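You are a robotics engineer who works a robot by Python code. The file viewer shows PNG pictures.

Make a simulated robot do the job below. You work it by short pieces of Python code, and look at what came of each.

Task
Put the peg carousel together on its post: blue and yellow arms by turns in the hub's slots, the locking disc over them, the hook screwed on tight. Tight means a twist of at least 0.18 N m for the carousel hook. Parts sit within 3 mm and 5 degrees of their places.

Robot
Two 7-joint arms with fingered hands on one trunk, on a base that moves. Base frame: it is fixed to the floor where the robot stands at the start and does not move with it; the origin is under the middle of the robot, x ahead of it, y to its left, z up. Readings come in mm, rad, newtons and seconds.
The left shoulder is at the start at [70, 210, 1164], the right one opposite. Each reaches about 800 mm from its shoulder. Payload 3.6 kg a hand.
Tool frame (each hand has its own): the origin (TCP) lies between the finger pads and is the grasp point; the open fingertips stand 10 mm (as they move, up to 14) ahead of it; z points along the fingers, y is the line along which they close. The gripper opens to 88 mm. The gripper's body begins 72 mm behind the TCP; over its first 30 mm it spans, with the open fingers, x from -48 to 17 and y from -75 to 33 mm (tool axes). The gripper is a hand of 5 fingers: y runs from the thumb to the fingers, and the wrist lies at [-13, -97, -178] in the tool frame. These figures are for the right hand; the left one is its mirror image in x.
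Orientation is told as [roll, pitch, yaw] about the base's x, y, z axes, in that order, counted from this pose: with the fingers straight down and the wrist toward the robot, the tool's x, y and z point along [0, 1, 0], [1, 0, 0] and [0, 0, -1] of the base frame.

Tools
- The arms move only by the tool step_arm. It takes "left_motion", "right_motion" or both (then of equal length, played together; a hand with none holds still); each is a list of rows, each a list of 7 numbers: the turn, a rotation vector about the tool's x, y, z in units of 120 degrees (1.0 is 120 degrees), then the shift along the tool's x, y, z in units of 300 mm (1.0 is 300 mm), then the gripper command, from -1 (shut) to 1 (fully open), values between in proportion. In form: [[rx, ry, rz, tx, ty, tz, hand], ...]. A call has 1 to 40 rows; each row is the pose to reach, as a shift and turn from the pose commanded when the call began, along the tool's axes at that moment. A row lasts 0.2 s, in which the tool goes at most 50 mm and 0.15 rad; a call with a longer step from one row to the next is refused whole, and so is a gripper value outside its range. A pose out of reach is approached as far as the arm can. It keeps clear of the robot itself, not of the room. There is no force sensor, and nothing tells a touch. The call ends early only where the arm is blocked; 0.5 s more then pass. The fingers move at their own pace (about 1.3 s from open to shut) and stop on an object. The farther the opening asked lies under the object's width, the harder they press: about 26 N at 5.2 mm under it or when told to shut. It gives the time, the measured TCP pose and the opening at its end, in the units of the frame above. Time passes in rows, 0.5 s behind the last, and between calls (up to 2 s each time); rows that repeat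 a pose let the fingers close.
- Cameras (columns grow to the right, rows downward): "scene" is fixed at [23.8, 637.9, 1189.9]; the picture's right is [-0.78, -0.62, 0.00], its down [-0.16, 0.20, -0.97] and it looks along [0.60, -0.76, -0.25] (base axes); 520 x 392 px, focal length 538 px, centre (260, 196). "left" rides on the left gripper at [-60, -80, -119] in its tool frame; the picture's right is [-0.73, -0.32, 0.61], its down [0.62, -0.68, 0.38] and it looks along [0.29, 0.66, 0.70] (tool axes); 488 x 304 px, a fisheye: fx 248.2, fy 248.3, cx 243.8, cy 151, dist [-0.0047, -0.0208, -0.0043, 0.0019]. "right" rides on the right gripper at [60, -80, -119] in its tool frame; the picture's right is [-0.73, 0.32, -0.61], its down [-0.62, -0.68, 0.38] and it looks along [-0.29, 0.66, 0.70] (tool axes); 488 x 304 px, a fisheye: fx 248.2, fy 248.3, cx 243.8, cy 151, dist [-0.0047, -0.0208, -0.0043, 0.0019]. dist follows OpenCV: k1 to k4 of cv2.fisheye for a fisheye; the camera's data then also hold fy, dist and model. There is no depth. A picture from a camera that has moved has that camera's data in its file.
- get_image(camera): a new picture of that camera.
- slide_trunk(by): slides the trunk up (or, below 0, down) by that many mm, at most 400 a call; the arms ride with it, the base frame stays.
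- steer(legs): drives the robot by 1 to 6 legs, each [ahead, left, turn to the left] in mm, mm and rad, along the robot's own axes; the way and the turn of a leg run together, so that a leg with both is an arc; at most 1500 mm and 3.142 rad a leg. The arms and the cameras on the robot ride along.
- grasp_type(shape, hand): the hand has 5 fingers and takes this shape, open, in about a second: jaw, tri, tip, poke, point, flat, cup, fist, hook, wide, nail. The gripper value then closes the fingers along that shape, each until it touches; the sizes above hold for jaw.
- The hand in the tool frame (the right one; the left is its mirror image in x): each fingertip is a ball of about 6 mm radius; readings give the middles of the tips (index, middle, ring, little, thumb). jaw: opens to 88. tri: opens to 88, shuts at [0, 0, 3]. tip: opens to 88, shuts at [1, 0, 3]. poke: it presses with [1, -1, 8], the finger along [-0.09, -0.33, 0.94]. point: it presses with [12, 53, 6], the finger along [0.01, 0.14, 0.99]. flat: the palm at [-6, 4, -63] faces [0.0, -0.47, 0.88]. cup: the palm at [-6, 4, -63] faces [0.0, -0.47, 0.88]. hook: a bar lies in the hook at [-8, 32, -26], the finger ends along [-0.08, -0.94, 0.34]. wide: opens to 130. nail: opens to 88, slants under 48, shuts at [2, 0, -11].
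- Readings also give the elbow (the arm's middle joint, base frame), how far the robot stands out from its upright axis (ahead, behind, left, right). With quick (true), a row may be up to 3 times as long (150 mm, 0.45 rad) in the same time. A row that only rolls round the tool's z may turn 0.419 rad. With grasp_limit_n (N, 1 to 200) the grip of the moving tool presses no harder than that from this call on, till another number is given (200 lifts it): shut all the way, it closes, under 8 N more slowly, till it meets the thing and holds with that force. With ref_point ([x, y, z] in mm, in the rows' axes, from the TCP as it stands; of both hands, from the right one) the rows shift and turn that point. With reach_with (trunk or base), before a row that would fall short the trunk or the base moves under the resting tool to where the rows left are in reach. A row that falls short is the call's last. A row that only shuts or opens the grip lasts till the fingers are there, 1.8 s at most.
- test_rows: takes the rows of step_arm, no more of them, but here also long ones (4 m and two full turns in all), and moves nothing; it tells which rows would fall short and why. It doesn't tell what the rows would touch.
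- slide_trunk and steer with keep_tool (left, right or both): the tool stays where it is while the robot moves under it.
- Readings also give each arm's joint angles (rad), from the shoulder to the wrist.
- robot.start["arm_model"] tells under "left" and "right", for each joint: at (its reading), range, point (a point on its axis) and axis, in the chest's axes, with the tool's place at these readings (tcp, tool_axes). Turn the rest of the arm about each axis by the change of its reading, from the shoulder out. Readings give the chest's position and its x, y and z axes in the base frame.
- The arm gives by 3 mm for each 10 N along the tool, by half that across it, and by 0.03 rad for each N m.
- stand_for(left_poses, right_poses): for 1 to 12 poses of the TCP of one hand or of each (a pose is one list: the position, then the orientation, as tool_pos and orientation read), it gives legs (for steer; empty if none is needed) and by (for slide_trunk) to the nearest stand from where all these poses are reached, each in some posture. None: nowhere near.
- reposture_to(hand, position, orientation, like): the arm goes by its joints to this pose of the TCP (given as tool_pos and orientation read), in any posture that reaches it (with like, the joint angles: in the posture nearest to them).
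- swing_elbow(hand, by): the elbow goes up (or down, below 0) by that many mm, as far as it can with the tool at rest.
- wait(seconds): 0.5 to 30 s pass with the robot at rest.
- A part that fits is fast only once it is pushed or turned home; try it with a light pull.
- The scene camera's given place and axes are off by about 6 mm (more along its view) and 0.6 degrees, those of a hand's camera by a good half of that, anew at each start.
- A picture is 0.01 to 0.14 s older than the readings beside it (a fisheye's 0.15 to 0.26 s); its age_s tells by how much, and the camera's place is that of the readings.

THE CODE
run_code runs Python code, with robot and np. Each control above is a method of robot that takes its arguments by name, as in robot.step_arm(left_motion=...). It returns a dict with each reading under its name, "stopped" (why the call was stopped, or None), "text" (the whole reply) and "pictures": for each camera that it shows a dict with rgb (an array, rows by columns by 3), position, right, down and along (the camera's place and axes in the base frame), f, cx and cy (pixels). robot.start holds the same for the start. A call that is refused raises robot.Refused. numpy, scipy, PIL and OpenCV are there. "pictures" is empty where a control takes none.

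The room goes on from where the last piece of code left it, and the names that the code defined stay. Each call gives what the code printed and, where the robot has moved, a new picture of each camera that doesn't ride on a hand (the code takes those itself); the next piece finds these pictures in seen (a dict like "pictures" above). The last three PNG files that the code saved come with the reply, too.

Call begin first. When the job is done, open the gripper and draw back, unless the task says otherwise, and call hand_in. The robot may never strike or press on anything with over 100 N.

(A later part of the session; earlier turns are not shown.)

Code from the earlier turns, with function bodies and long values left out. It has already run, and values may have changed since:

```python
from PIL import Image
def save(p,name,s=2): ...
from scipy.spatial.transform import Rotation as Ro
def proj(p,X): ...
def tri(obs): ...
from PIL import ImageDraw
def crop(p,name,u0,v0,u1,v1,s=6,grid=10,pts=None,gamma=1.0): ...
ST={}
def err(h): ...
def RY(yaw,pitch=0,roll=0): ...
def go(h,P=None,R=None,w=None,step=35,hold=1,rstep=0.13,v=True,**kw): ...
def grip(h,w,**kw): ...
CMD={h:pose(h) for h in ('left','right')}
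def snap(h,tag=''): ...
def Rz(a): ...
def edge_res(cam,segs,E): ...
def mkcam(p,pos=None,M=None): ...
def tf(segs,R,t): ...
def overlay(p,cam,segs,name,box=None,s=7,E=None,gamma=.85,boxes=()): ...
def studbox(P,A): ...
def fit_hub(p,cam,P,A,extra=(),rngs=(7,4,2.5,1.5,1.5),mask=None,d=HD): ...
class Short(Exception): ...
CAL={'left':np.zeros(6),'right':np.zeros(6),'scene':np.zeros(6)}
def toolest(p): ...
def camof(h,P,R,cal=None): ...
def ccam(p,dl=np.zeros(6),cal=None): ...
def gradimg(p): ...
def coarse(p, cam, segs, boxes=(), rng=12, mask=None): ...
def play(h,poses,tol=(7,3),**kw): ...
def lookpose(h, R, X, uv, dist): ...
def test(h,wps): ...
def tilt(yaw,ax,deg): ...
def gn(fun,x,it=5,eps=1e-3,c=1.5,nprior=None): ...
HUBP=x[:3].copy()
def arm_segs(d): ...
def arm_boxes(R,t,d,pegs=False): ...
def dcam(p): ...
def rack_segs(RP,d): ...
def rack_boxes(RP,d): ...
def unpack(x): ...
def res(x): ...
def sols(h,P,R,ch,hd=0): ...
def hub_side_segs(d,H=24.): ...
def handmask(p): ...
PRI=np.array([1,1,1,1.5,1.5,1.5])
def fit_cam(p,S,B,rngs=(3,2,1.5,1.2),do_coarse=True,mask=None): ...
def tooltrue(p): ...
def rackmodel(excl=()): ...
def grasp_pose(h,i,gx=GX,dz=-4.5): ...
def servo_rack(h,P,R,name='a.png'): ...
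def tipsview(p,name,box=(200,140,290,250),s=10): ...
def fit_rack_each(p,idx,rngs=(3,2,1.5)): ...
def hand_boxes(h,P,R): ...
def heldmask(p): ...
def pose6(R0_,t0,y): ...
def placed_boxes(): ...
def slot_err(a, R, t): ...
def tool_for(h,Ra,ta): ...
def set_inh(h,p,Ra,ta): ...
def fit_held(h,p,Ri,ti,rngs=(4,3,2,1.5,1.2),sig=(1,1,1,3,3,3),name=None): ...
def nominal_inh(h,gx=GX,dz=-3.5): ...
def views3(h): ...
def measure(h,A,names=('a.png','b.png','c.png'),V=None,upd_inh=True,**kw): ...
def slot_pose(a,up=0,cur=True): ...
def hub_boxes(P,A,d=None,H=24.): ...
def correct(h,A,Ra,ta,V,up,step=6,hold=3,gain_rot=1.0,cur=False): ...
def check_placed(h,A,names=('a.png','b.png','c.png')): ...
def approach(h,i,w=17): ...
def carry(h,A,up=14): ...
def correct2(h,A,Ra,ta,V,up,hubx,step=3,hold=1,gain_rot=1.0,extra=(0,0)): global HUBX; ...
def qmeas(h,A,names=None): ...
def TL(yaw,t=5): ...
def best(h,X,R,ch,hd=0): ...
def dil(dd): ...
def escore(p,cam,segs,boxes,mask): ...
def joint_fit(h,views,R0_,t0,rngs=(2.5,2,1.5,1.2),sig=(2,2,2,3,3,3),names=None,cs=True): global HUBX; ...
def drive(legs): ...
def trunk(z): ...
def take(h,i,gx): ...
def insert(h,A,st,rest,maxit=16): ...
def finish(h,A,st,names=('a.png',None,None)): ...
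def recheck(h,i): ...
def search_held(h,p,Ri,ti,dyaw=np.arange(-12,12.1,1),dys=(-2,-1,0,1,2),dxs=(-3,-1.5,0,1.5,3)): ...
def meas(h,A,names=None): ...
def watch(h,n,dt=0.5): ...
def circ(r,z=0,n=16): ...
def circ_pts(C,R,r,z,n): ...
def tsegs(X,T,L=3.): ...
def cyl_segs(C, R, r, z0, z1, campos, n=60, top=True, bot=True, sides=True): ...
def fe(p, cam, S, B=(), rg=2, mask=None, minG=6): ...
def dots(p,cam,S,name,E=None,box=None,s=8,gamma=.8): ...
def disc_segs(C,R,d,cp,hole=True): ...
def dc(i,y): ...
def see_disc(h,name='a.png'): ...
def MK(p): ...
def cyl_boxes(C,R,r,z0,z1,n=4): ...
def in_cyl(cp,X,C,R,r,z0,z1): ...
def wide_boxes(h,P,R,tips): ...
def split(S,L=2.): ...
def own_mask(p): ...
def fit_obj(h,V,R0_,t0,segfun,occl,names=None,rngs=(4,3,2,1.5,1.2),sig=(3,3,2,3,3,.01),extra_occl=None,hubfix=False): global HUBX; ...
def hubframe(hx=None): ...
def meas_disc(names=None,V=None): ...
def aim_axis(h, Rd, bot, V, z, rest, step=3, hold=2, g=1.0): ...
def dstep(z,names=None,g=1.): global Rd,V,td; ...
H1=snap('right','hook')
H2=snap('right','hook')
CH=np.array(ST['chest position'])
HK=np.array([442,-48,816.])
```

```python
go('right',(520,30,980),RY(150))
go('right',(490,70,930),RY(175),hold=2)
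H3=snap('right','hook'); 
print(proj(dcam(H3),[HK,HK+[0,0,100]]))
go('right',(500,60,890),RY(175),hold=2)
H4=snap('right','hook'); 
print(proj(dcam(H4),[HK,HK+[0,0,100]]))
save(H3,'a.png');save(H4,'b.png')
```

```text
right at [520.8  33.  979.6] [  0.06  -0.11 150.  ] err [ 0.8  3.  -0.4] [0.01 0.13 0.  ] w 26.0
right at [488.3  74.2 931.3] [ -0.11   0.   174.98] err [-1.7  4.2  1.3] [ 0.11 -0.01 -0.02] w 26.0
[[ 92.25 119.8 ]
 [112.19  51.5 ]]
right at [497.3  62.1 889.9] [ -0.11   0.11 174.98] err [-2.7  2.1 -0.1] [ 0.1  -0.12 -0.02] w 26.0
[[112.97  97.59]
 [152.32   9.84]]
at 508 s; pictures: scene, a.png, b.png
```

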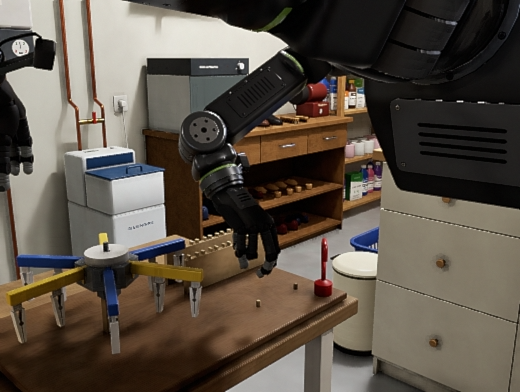

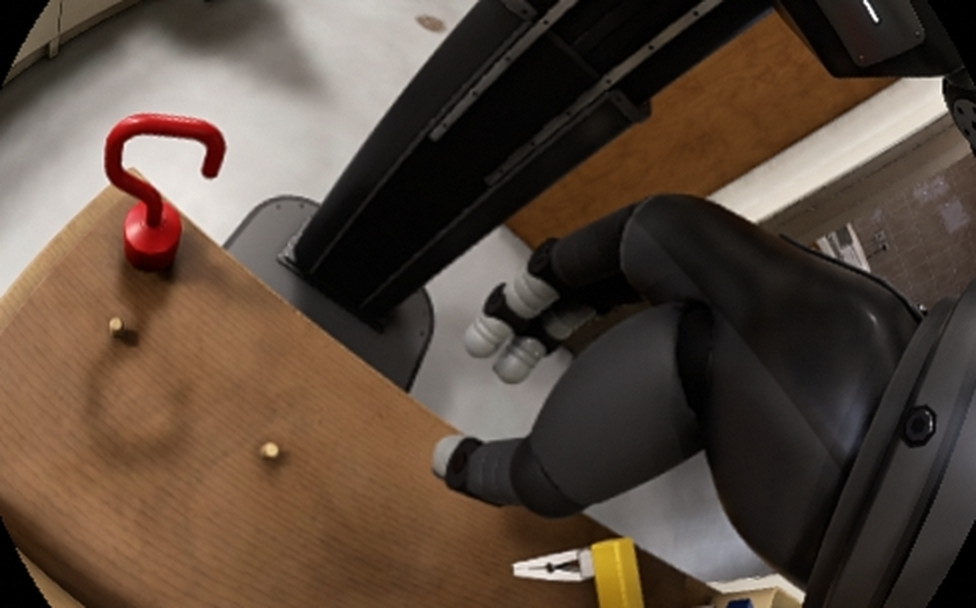

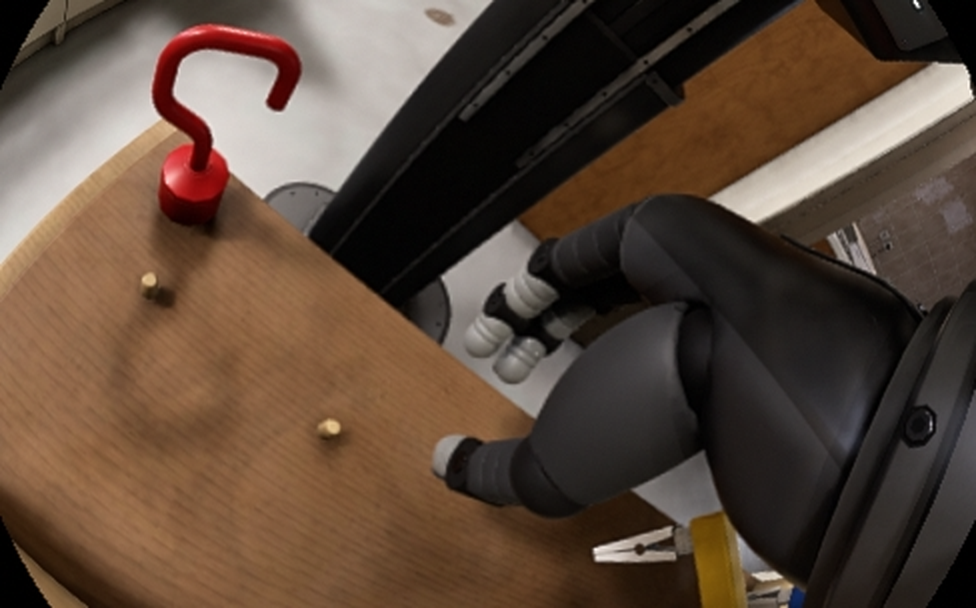

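```python
SCn=snap('scene')
c=[dcam(H1),dcam(H2),dcam(H3),dcam(H4),ccam(SCn)]
crop(H3,'a.png',40,45,130,145,s=9,gamma=.7)
crop(H4,'b.png',65,0,165,120,s=8,gamma=.7)
print(tri([(c[0],126.5,155.5),(c[1],104.5,168),(c[2],77,110),(c[3],99,83),(c[4],323,280.5)]))
```

```text
(array([455.21, -62.72, 836.76]), [array([-0.9,  1.7]), array([ 2.7, -5.1]), array([-1.7, -0.3]), array([-3.4,  0.5]), array([-0.4,  0.4])])
at 508 s; pictures: a.png, b.png
```

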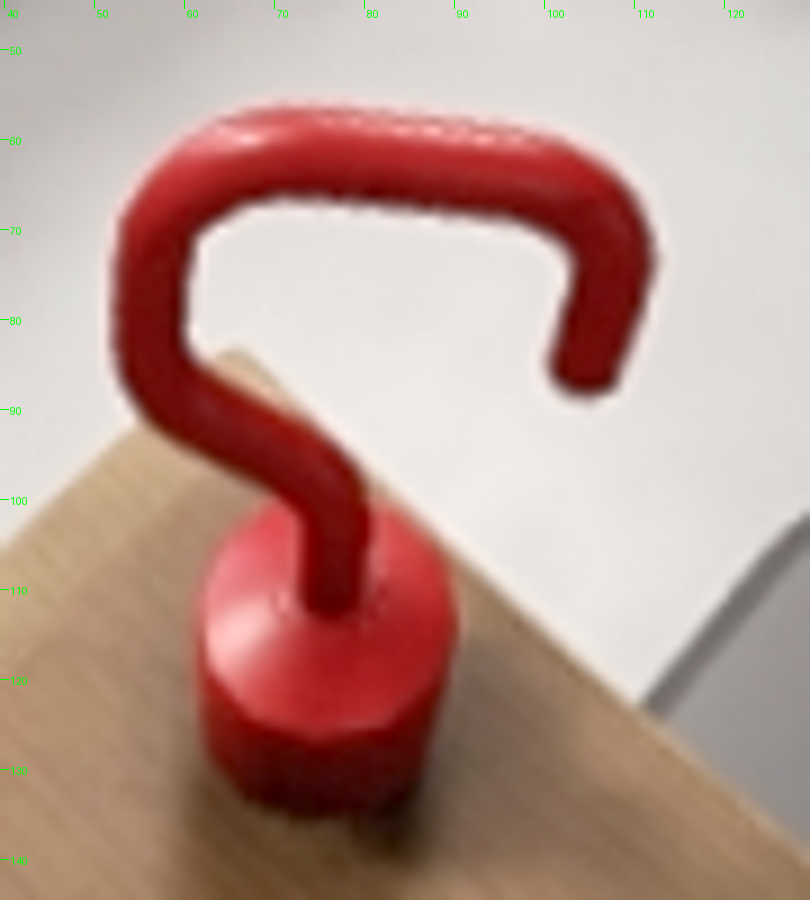

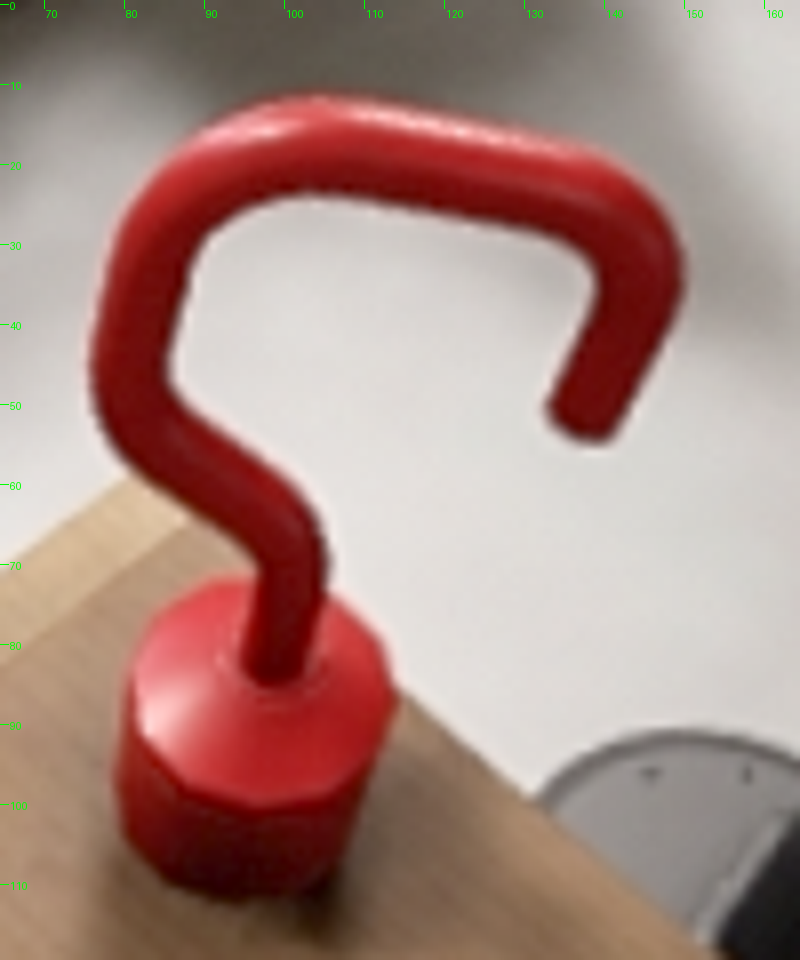

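```python
tip,e=tri([(c[0],126.7,118.5),(c[2],104.5,85.5),(c[3],137.3,51),(c[4],324,260)]);print(tip,e)
ap,e=tri([(c[0],126.5,155.5),(c[2],76.5,110.5),(c[3],98.5,82.5),(c[4],323,280.5)]);print(ap,e)
az=np.degrees(np.arctan2(*(tip-ap)[1::-1]));print(az)
import cv2
def rect(p,cam,O,ex,ez,xr,zr,s=8):
    xs=np.arange(xr[0],xr[1],1/s);zs=np.arange(zr[1],zr[0],-1/s);XX,ZZ=np.meshgrid(xs,zs)
    uv=proj(cam,O+XX.reshape(-1,1)*ex+ZZ.reshape(-1,1)*ez).astype(np.float32).reshape(*XX.shape,2)
    im=Image.fromarray(cv2.remap(p['rgb'],uv[...,0],uv[...,1],cv2.INTER_CUBIC));d=ImageDraw.Draw(im)
    for x in range(int(xr[0]),int(xr[1]),10): d.line([(x-xr[0])*s,0,(x-xr[0])*s,im.height],fill=(0,255,0));d.text(((x-xr[0])*s+2,2),str(x),fill=(0,0,255))
    for z in range(int(zr[0]),int(zr[1]),10): d.line([0,(zr[1]-z)*s,im.width,(zr[1]-z)*s],fill=(0,255,0));d.text((2,(zr[1]-z)*s-12),str(z),fill=(0,0,255))
    return im
O=np.r_[ap[:2],816];ex=Rz(az)[:,0]
rect(H4,c[3],O,ex,np.array([0,0,1.]),(-50,50),(-10,110)).save('a.png')
rect(H3,c[2],O,ex,np.array([0,0,1.]),(-50,50),(-10,110)).save('b.png')
```

```text
[443.18 -44.3  880.89] [array([ 0. , -0.4]), array([ 0.4, -1. ]), array([-0.9,  0.2]), array([-0.3,  0.3])]
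[454.76 -61.2  838.17] [array([-0.9, -0.2]), array([ 0.3, -1. ]), array([-1. ,  0.6]), array([-0.7, -0.1])]
124.41579695492014
at 508 s; pictures: a.png, b.png
```

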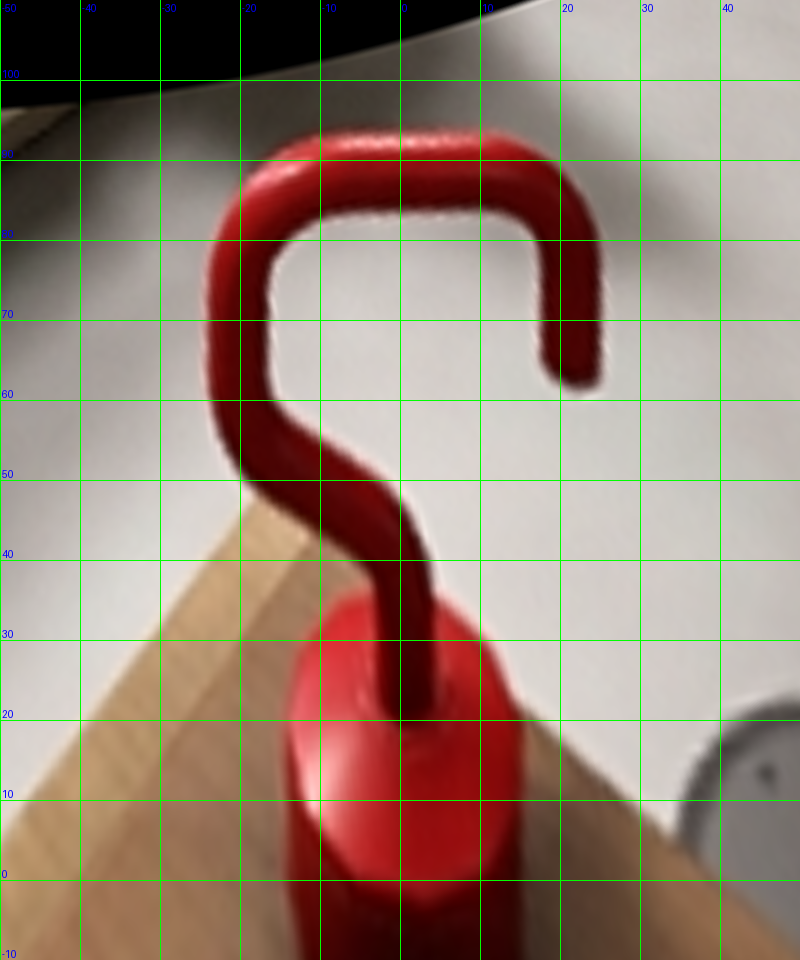

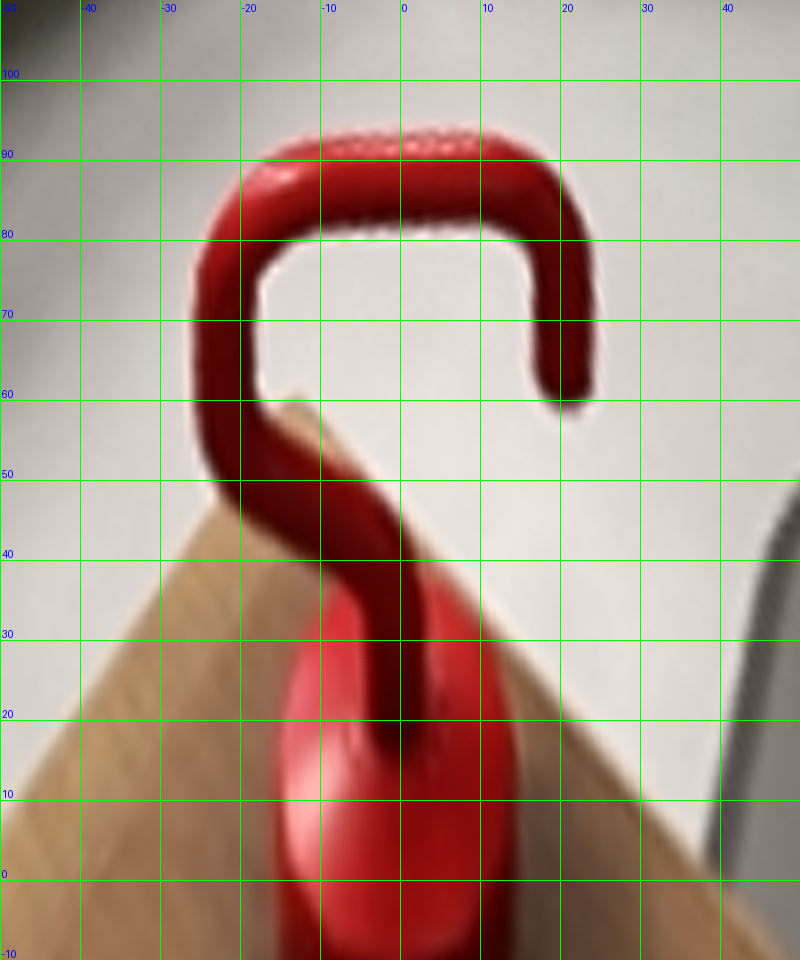

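```python
# par: r nut, h nut, rod r, half width, z top bar, bend r long side, bend r tip side, z tip end, z knee leg, z knee stem
HP=np.array([14.5,17.5,3.7,21,88.5,12,9,64,53,42.])
def hook_line(par):
    r,hn,rr,w,zt,b1,b2,ze,k1,k2=par;X=[];T=[]
    def ln(a,b,n):
        a,b=np.array(a,float),np.array(b,float)
        for s in np.linspace(0,1,n): X.append(a+(b-a)*s);T.append((b-a)/np.linalg.norm(b-a))
    def arc(c,r,a0,a1,n):
        for a in np.radians(np.linspace(a0,a1,n)): X.append(np.array(c)+r*np.array([np.cos(a),np.sin(a)]));T.append(np.array([-np.sin(a),np.cos(a)]))
    ln((0,26),(0,35),4);ln((-w*.35,k2+(k1-k2)*.35),(-w*.65,k2+(k1-k2)*.65),4);ln((-w,61),(-w,zt-b1),8);arc((-w+b1,zt-b1),b1,165,105,5)
    ln((-w+b1,zt),(w-b2,zt),10);arc((w-b2,zt-b2),b2,75,15,4);ln((w,zt-b2),(w,ze+2),7)
    X,T=np.array(X),np.array(T);z=np.zeros(len(X))
    return np.c_[X[:,0],z,X[:,1]],np.c_[T[:,0],z,T[:,1]]
def hook_segs(t,R,cp,par=None,keep=None,ret=False):
    par=HP if par is None else par
    X,T=hook_line(par);c=R.T@(cp-t);v=X-c;v/=np.linalg.norm(v,axis=1)[:,None];n=np.cross(T,v);s=np.linalg.norm(n,axis=1);n/=s[:,None]
    S=np.concatenate([tsegs(X+n*par[2],T,.05),tsegs(X-n*par[2],T,.05)])@R.T+t
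    B=cyl_segs(t,R,par[0],0,par[1],cp,n=60)
    S=np.concatenate([S,B])
    if keep is None:
        M=S.mean(1);nr=2*len(X);keep=np.ones(len(S),bool);keep[:nr]=np.tile(s>.5,2)
        loc=(M-t)@R;d=loc-c;d/=np.linalg.norm(d,axis=1)[:,None]
        # drop bits that overlap other parts of the hook in the picture
        Xd=np.concatenate([X,[[0,0,23],[-1,0,39],[-4,0,43],[-18,0,53],[-21,0,57]]]);q=Xd[None]-c;al=(q*d[:,None]).sum(-1);dist=np.linalg.norm(q-al[...,None]*d[:,None],axis=-1)
        far=np.linalg.norm(Xd[None]-loc[:,None],axis=-1)>8
        keep&=~((dist<par[2]+1)&far).any(1)
        tt=np.linspace(0,120,100);Q=loc[:nr,None]+d[:nr,None]*tt[None,:,None]
        keep[:nr]&=~((np.hypot(Q[...,0],Q[...,1])<par[0]+1)&(Q[...,2]>0)&(Q[...,2]<par[1]+2)).any(1)
    return (S[keep],keep) if ret else S[keep]
def in_hook(cp,X,R,t):
    o=in_cyl(cp,X,t,R,HP[0]+1,0,HP[1]+4)
    L=np.concatenate([hook_line(HP)[0],[[0,0,23],[-1,0,39],[-4,0,43],[-18,0,53],[-21,0,57]]])@R.T+t
    d=X-cp;d/=np.linalg.norm(d,axis=1)[:,None];q=L[None]-cp;al=(q*d[:,None]).sum(-1)
    return o|(np.linalg.norm(q-al[...,None]*d[:,None],axis=-1)<HP[2]+1.5).any(1)
VV=[H1,H2,H3,H4,SCn];n=5
x=np.r_[454.8,-61.2,816,124.4,HP,np.zeros(6*n)];x0=x.copy()
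pri=np.concatenate([PRI*(0.03 if p['cam']=='scene' else 1) for p in VV])
def cm(i,y):
    p=VV[i];d=y[14+6*i:20+6*i];return ccam(p,d) if p['cam']!='scene' else ccam(p,cal=CAL['scene']+d)
for rg in (4,3,2,1.5,1.2):
    Es=[]
    for i,p in enumerate(VV):
        cam=cm(i,x);S,k=hook_segs(x[:3],Rz(x[3]),cam['position'],x[4:14],ret=True);Es.append((k,fe(p,cam,S,(),min(rg,2) if p['cam']=='scene' else rg,handmask(p),minG=8),S))
    def fun(y):
        o=[]
        for i in range(n):
            cam=cm(i,y);o.append(edge_res(cam,hook_segs(y[:3],Rz(y[3]),cam['position'],y[4:14],Es[i][0]),Es[i][1])/.4)
        return np.concatenate(o+[(y[2:3]-816)/1,(y[4:14]-x0[4:14])/2,y[14:]/pri])
    x,r,sd=gn(fun,x,it=2,nprior=41)
print(x[:14],sd[:14],r.std());print(x[14:].reshape(-1,6))
for i,nm in ((0,'a.png'),(3,'b.png'),(4,'c.png')): dots(VV[i],cm(i,x),hook_segs(x[:3],Rz(x[3]),cm(i,x)['position'],x[4:14]),nm,Es[i][1],gamma=.7)
```

```text
[454.4  -62.02 815.79 125.72  14.4   19.48   3.78  20.88  88.86  14.18  12.3   64.    56.22  42.74] [0.26 0.4  0.26 0.21 0.04 0.15 0.02 0.06 0.24 0.29 0.3  2.   0.58 0.57] 0.6711607371196807
[[-1.31 -0.3  -0.12 -0.46  1.33  0.19]
 [-0.04  0.63  0.09 -0.73  1.59  0.01]
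 [-1.88 -1.07 -0.96 -3.18 -0.39 -0.78]
 [ 0.51 -1.    0.67  0.27  0.3   0.36]
 [ 0.    0.    0.   -0.    0.   -0.01]]
at 508 s; pictures: a.png, b.png, c.png
```

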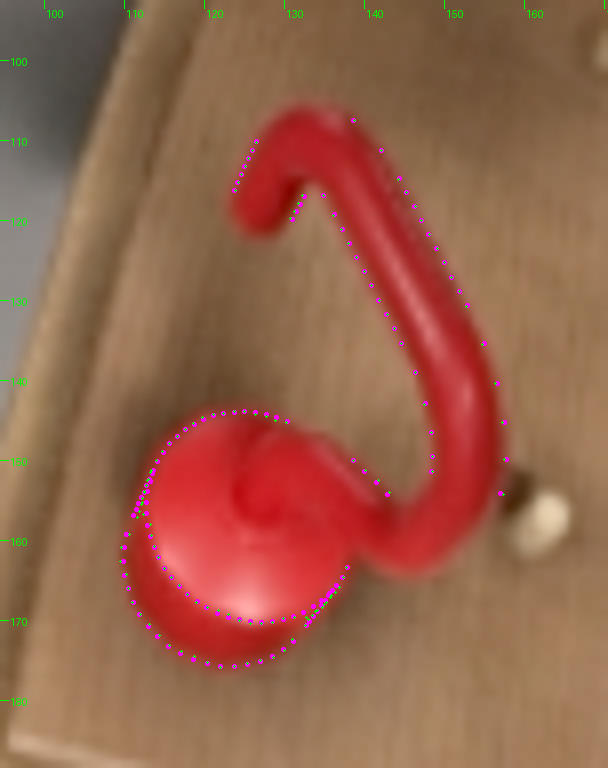

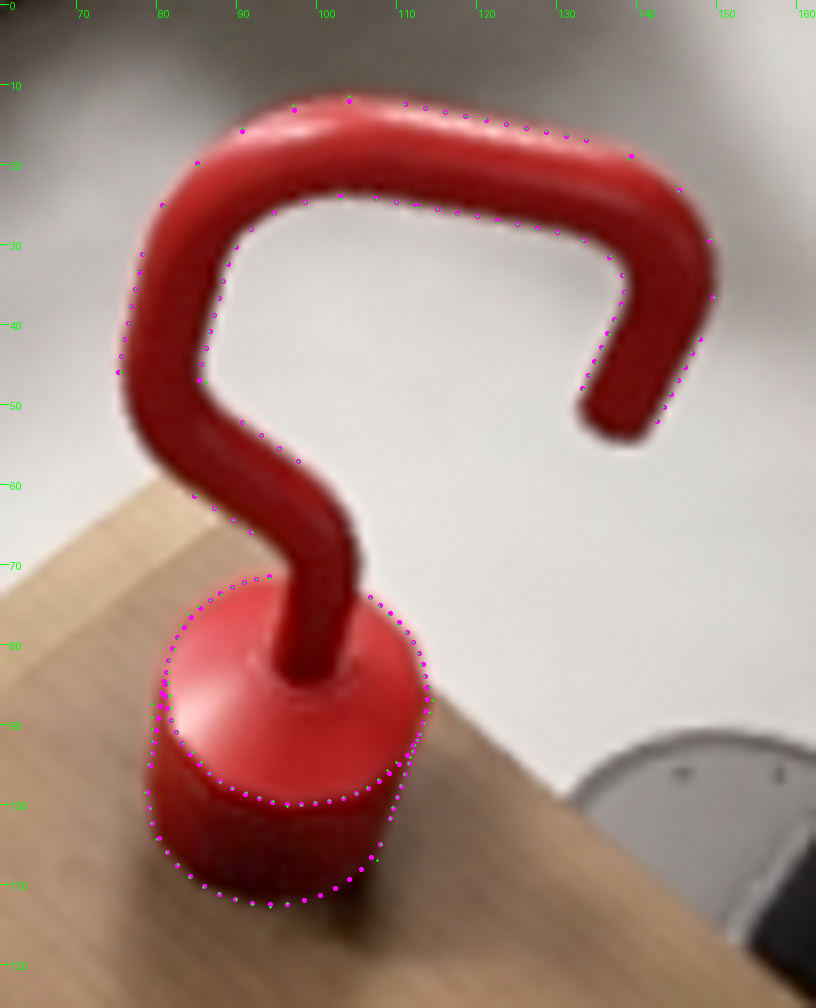

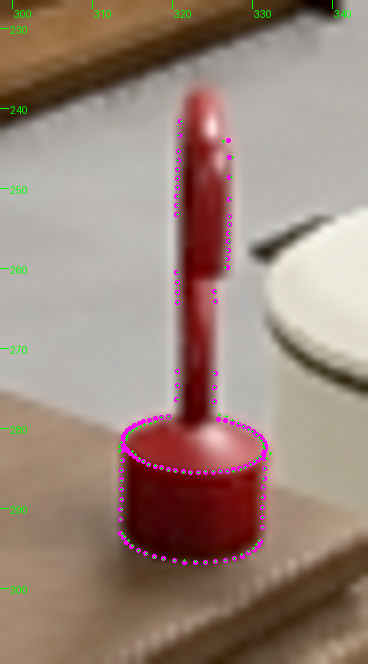

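```python
HP=x[4:14].copy();HP[7]=64;HKt=x[:3].copy();HKa=x[3]
go('right',(520,40,980),RY(165))
go('right',(610,-70,970),RY(135))
print(best('left',HKt+[0,0,74],RY(HKa-180),CH),sols('left',HKt+[0,0,74],RY(HKa-180),CH))
print(test('left',[((520,150,1040),RY(-54)),((454,-62,1000),RY(-54))]))
```

```text
right at [520.8  44.2 979.2] [ -0.06   0.11 165.24] err [ 0.8  4.2 -0.8] [ 0.03 -0.13  0.24] w 26.0
right at [611.  -68.7 970.9] [  0.23   0.06 135.1 ] err [1.  1.3 0.9] [-0.2   0.12  0.1 ] w 26.0
0.43 ['A m=0.43 q=[ 1.44  0.03 -1.99  1.94  0.61 -0.98  1.35] el=[ 492.  284. 1172.]', 'B m=0.34 q=[ 1.56 -0.02 -2.08  1.94 -2.52  0.91 -1.66] el=[ 494.  268. 1205.]']
every row is in reach
left fingertips at the last pose, as now bent (base frame): [[472.0, -99.0, 996.0], [484.0, -89.0, 996.0], [467.0, -43.0, 1047.0], [474.0, -37.0, 1052.0], [428.0, -26.0, 997.0]]
at 511 s; pictures: scene
```

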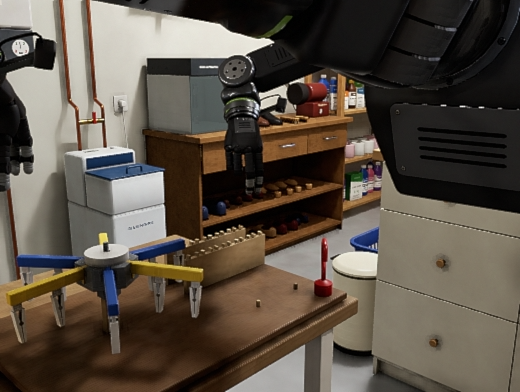

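```python
def fit_free(V,R0_,t0,free6=False,names=None,rngs=(5,4,3,2,1.5,1.2),h='left'):
    n=len(V);x=np.zeros(6+6*n);pri=np.concatenate([PRI*(0.03 if p['cam']=='scene' else 1) for p in V])
    V[0]['te']=toolest(V[0]);hb=wide_boxes(h,*V[0]['te'],V[0]['tips'])
    def cm(i,y):
        p=V[i];d=y[6+6*i:12+6*i];return ccam(p,d) if p['cam']!='scene' else ccam(p,cal=CAL['scene']+d)
    sig=np.array([3,3,3,4,4,4]) if free6 else np.array([1,1,.2,.05,.05,1])
    for rg in rngs:
        R,t=pose6(R0_,t0,x[:6]);Es=[]
        for i,p in enumerate(V):
            cam=cm(i,x);S=hook_segs(t,R,cam['position']);Es.append(((S-t)@R,fe(p,cam,S,[] if p['cam']==h else hb,min(rg,2.5) if p['cam']=='scene' else rg,own_mask(p) if p['cam']==h else handmask(p),minG=8)))
        def fun(y):
            return np.concatenate([edge_res(cm(i,y),tf(Es[i][0],*pose6(R0_,t0,y[:6])),Es[i][1])/.4 for i in range(n)]+[y[:6]/sig,y[6:]/pri])
        x,r,sd=gn(fun,x,it=2,nprior=len(x))
    R,t=pose6(R0_,t0,x[:6]);V[0]['dl']=x[6:12]
    print('  n',[len(e[1][0]) for e in Es],'rms',r.std().round(2),'d',x[:6],'sd',sd[:6],'dl',x[6:12])
    for i,nm in enumerate(names or []):
        if nm: dots(V[i],cm(i,x),hook_segs(t,R,cm(i,x)['position']),nm,Es[i][1],gamma=.7)
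    return R,t
go('left',(520,150,1040),RY(-54.3),w=68)
go('left',(454.4,-62,1000),RY(-54.3))
go('left',(454.4,-62,935),RY(-54.3),step=20,hold=2)
V=views3('left');R,t=fit_free(V,Rz(HKa),HKt,names=('a.png','b.png','c.png'))
Pt,Rt=tooltrue(V[0]);print('hook in tool',Rt.T@(t+R@[0,0,70.5]-Pt),Ro.from_matrix(Rt.T@R).as_matrix()[:,0],V[0]['tips'])
```

```text
left at [ 517.1  152.9 1041.3] [  0.    -0.17 -54.26] err [-2.9  2.9  1.3] [-0.14 -0.1   0.04] w 67.4
left at [453.6 -58.8 998.4] [  0.    -0.06 -54.26] err [-0.8  3.2 -1.6] [-0.05 -0.03  0.04] w 67.4
left at [454.3 -61.5 935.1] [  0.    -0.06 -54.26] err [-0.1  0.5  0.1] [-0.05 -0.03  0.04] w 67.4
  n [121, 95, 121] rms 0.62 d [ 0.01 -0.03 -0.05 -0.01 -0.02  0.14] sd [0.22 0.34 0.16 0.05 0.05 0.2 ] dl [-0.77 -0.64  1.91  0.38  1.17 -0.33]
hook in tool [ 0.32 -0.12 50.23] [-0. -1.  0.] [[ -6.8  39.9   2.8]
 [  7.1  40.    3.2]
 [ 21.4  -5.4 -46.4]
 [ 31.4  -7.3 -52.3]
 [  0.5 -41.1   3.1]]
at 518 s; pictures: scene, a.png, b.png, c.png
```

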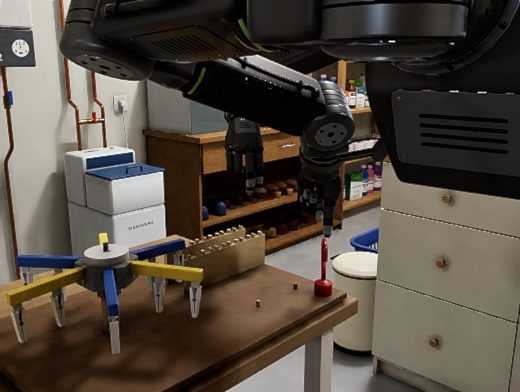

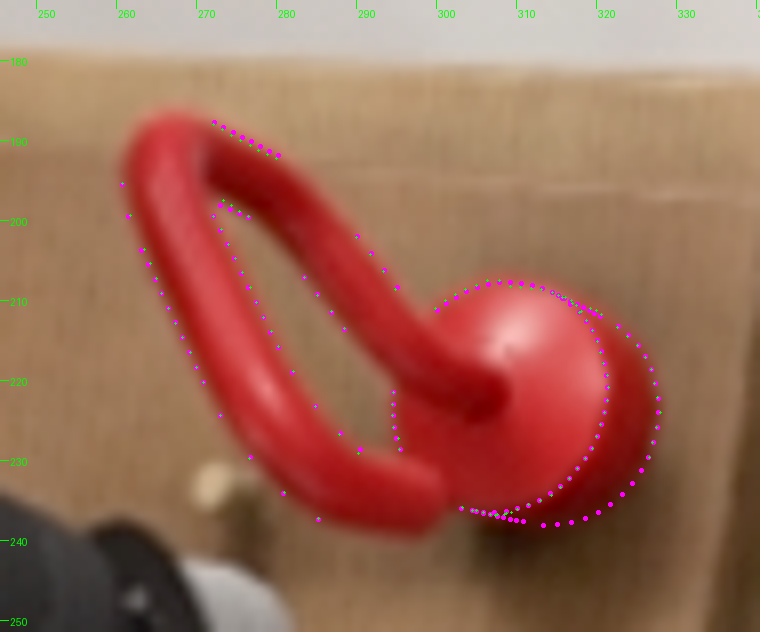

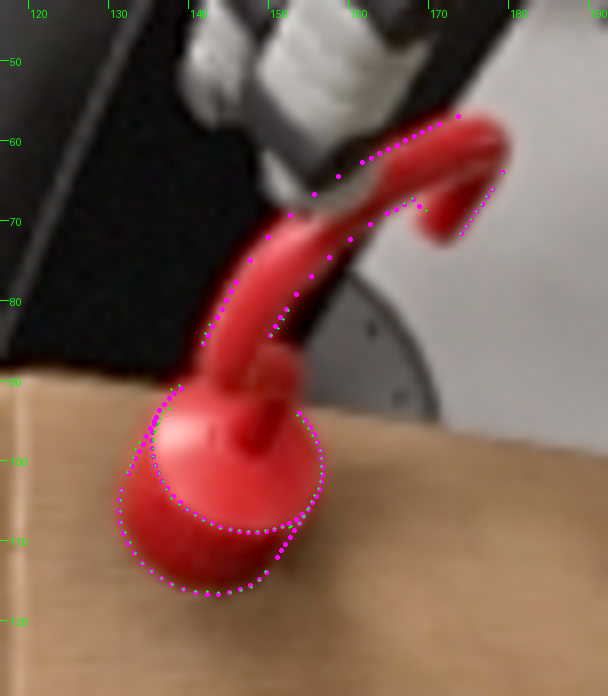

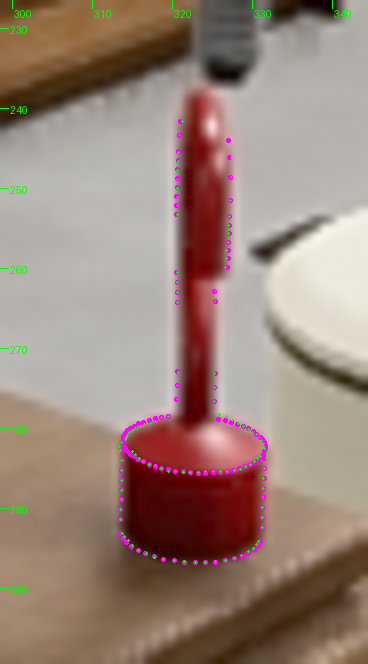

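```python
go('left',CMD['left'][0]+[0,0,-46.5],step=10,hold=2)
V=views3('left');R,t=fit_free(V,Rz(HKa),HKt,names=('a.png','b.png'))
Pt,Rt=tooltrue(V[0]);print('hook in tool',Rt.T@(t+R@[0,0,70.5]-Pt),Ro.from_matrix(Rt.T@R).as_matrix()[:,0],V[0]['tips'])
save(V[0],'c.png')
```

```text
left at [454.8 -61.3 888.6] [  0.    -0.06 -54.26] err [0.4 0.7 0.1] [-0.05 -0.03  0.04] w 67.4
  n [140, 46, 93] rms 0.69 d [-0.08  0.18 -0.02  0.   -0.01  0.17] sd [0.23 0.34 0.16 0.05 0.05 0.21] dl [-0.97 -1.14  1.06 -0.39  0.72 -0.02]
hook in tool [0.51 0.27 3.19] [-0. -1. -0.] [[ -6.8  39.9   2.8]
 [  7.1  40.    3.2]
 [ 21.4  -5.4 -46.4]
 [ 31.4  -7.3 -52.3]
 [  0.5 -41.1   3.1]]
at 520 s; pictures: scene, a.png, b.png, c.png
```

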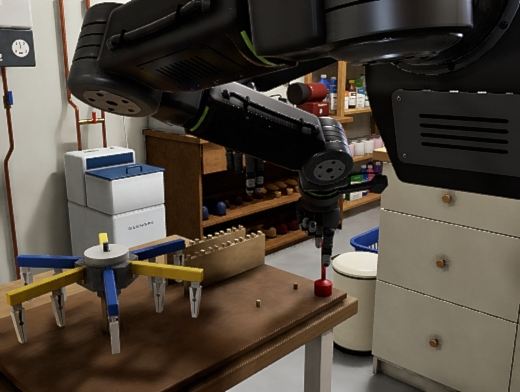

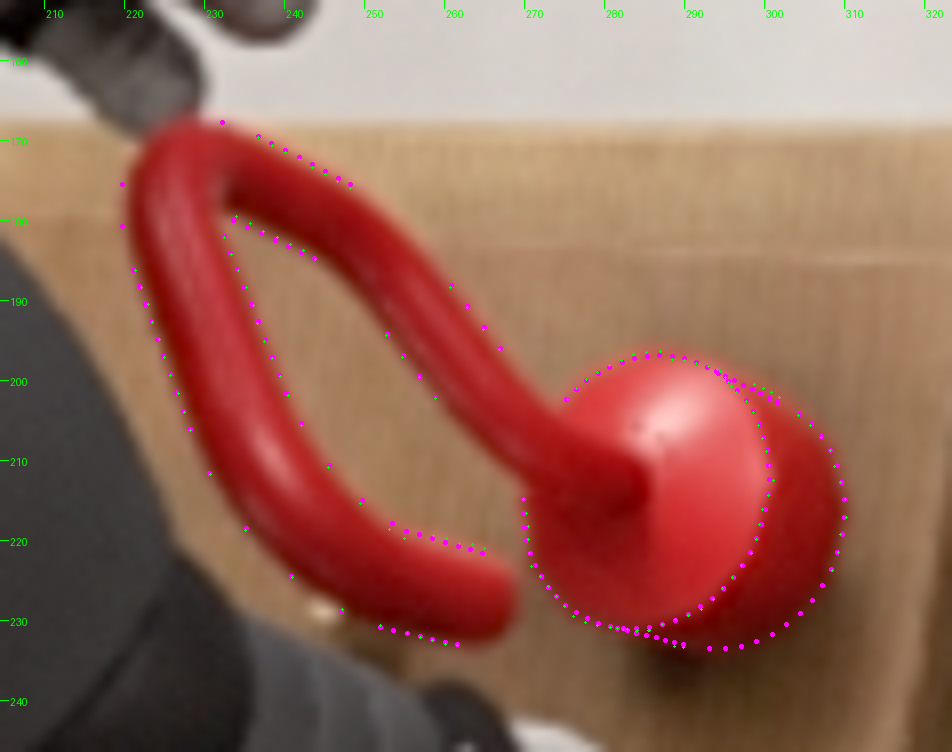

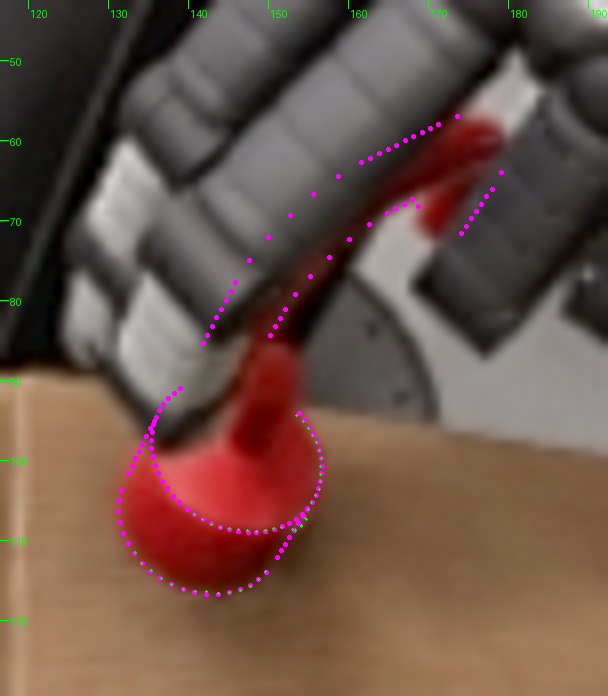

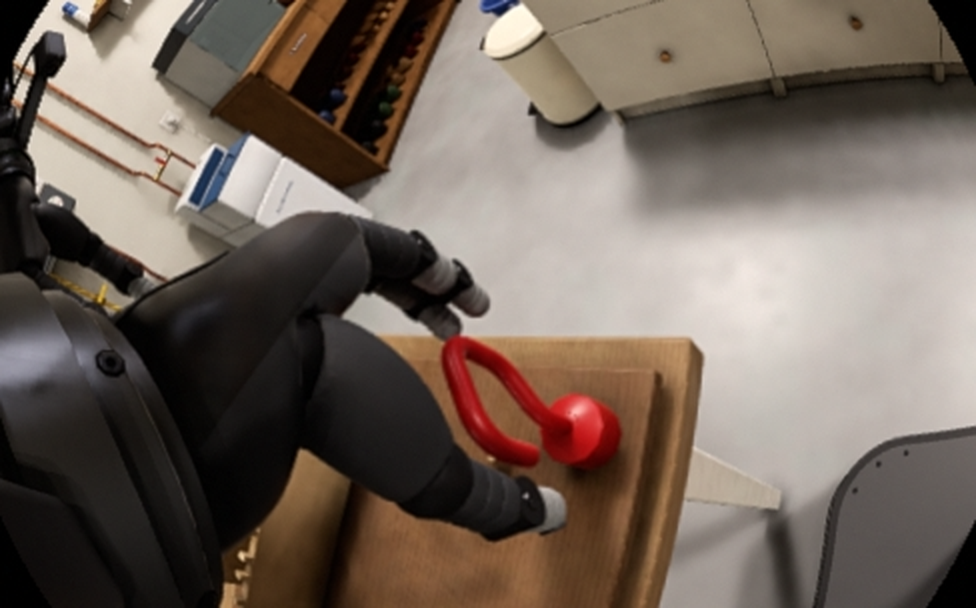

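```python
grip('left',53,grasp_limit_n=10)
grip('left',30,grasp_limit_n=10)
go('left',hold=4)
V=views3('left');R,t=fit_free(V,Rz(HKa),HKt,free6=True,names=('a.png','b.png'))
Pt,Rt=tooltrue(V[0]);print('hook in tool',Rt.T@(t+R@[0,0,70.5]-Pt),(Rt.T@R).round(3),V[0]['tips'])
save(V[0],'c.png')
```

```text
left at [455.  -61.3 888.7] [  0.    -0.06 -54.26] err [0.6 0.7 0.2] [-0.05 -0.03  0.04] w 53.8
left at [455.  -61.3 888.6] [  0.    -0.06 -54.26] err [0.6 0.7 0.1] [-0.05 -0.03  0.04] w 25.0
left at [455.  -61.3 888.6] [  0.    -0.06 -54.26] err [0.6 0.7 0.1] [-0.05 -0.03  0.04] w 27.1
  n [21, 9, 35] rms 1.25 d [ 4.82 -4.8   2.69 -1.92 -6.1  -3.28] sd [0.57 0.84 0.49 0.87 0.78 1.38] dl [-1.26 -2.45  0.08 -0.24  0.13  0.  ]
hook in tool [-2.11 -0.26 -0.04] [[ 0.06 -1.   -0.07]
 [-0.99 -0.06 -0.09]
 [ 0.09  0.07 -0.99]] [[ -6.8  17.7   2.7]
 [  6.9  22.2   3.4]
 [ 21.5  -5.8 -47. ]
 [ 30.5  -7.1 -53. ]
 [  0.4 -20.    2.3]]
at 525 s; pictures: scene, a.png, b.png, c.png
```

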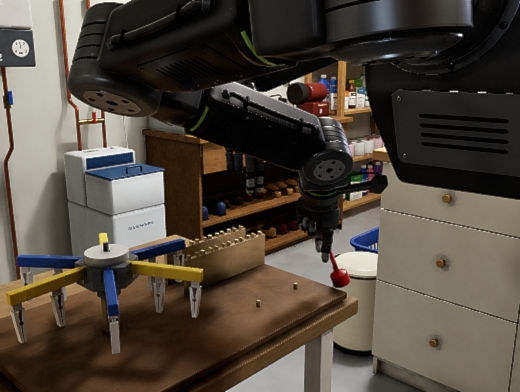

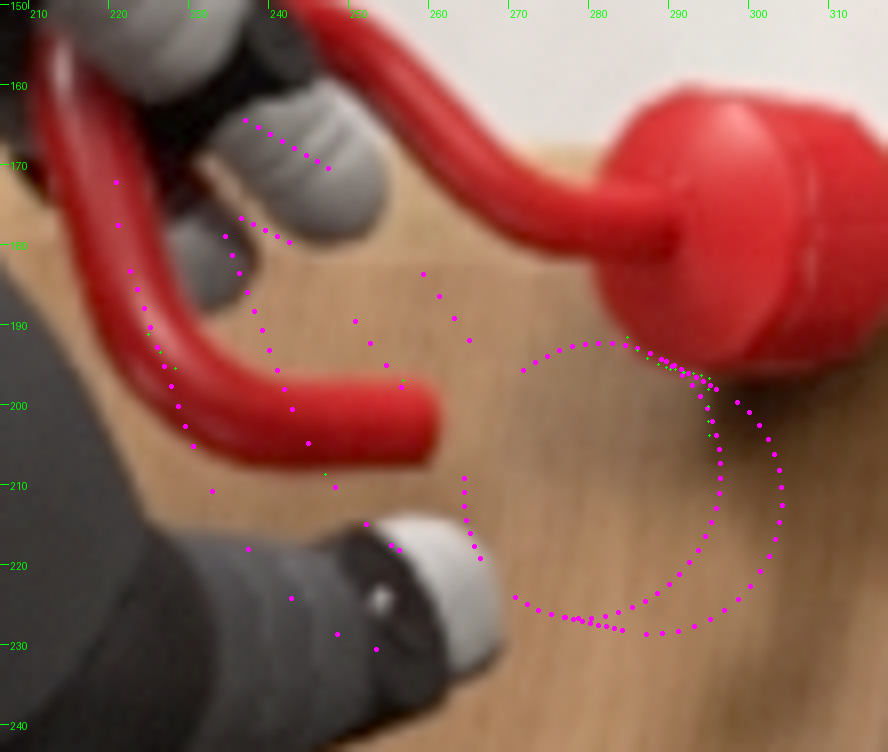

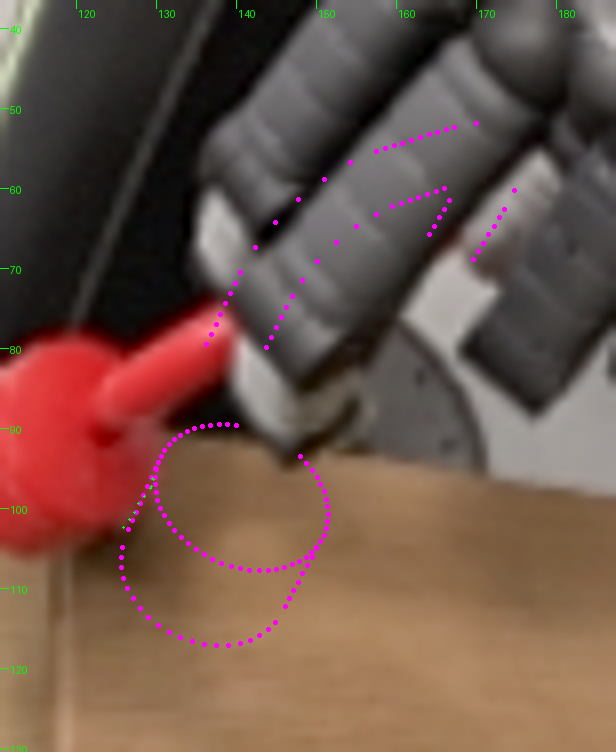

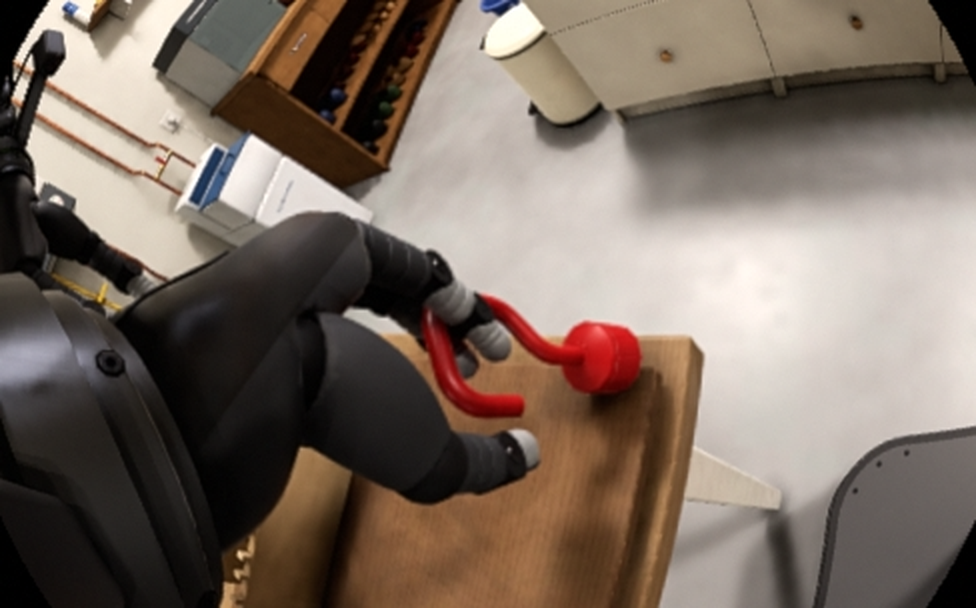

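```python
V=views3('left')
save(V[1],'a.png');crop(V[2],'b.png',290,200,380,310,s=9,gamma=.6);crop(V[0],'c.png',190,120,330,250,s=7,gamma=.6)
print(ST['left_fingertips'],ST['left_gripper_width'])
```

```text
[[-6.8, 17.7, 2.7], [6.9, 22.2, 3.4], [21.5, -5.8, -47.0], [30.5, -7.1, -53.0], [0.4, -20.0, 2.3]] 27.1
at 525 s; pictures: a.png, b.png, c.png
```

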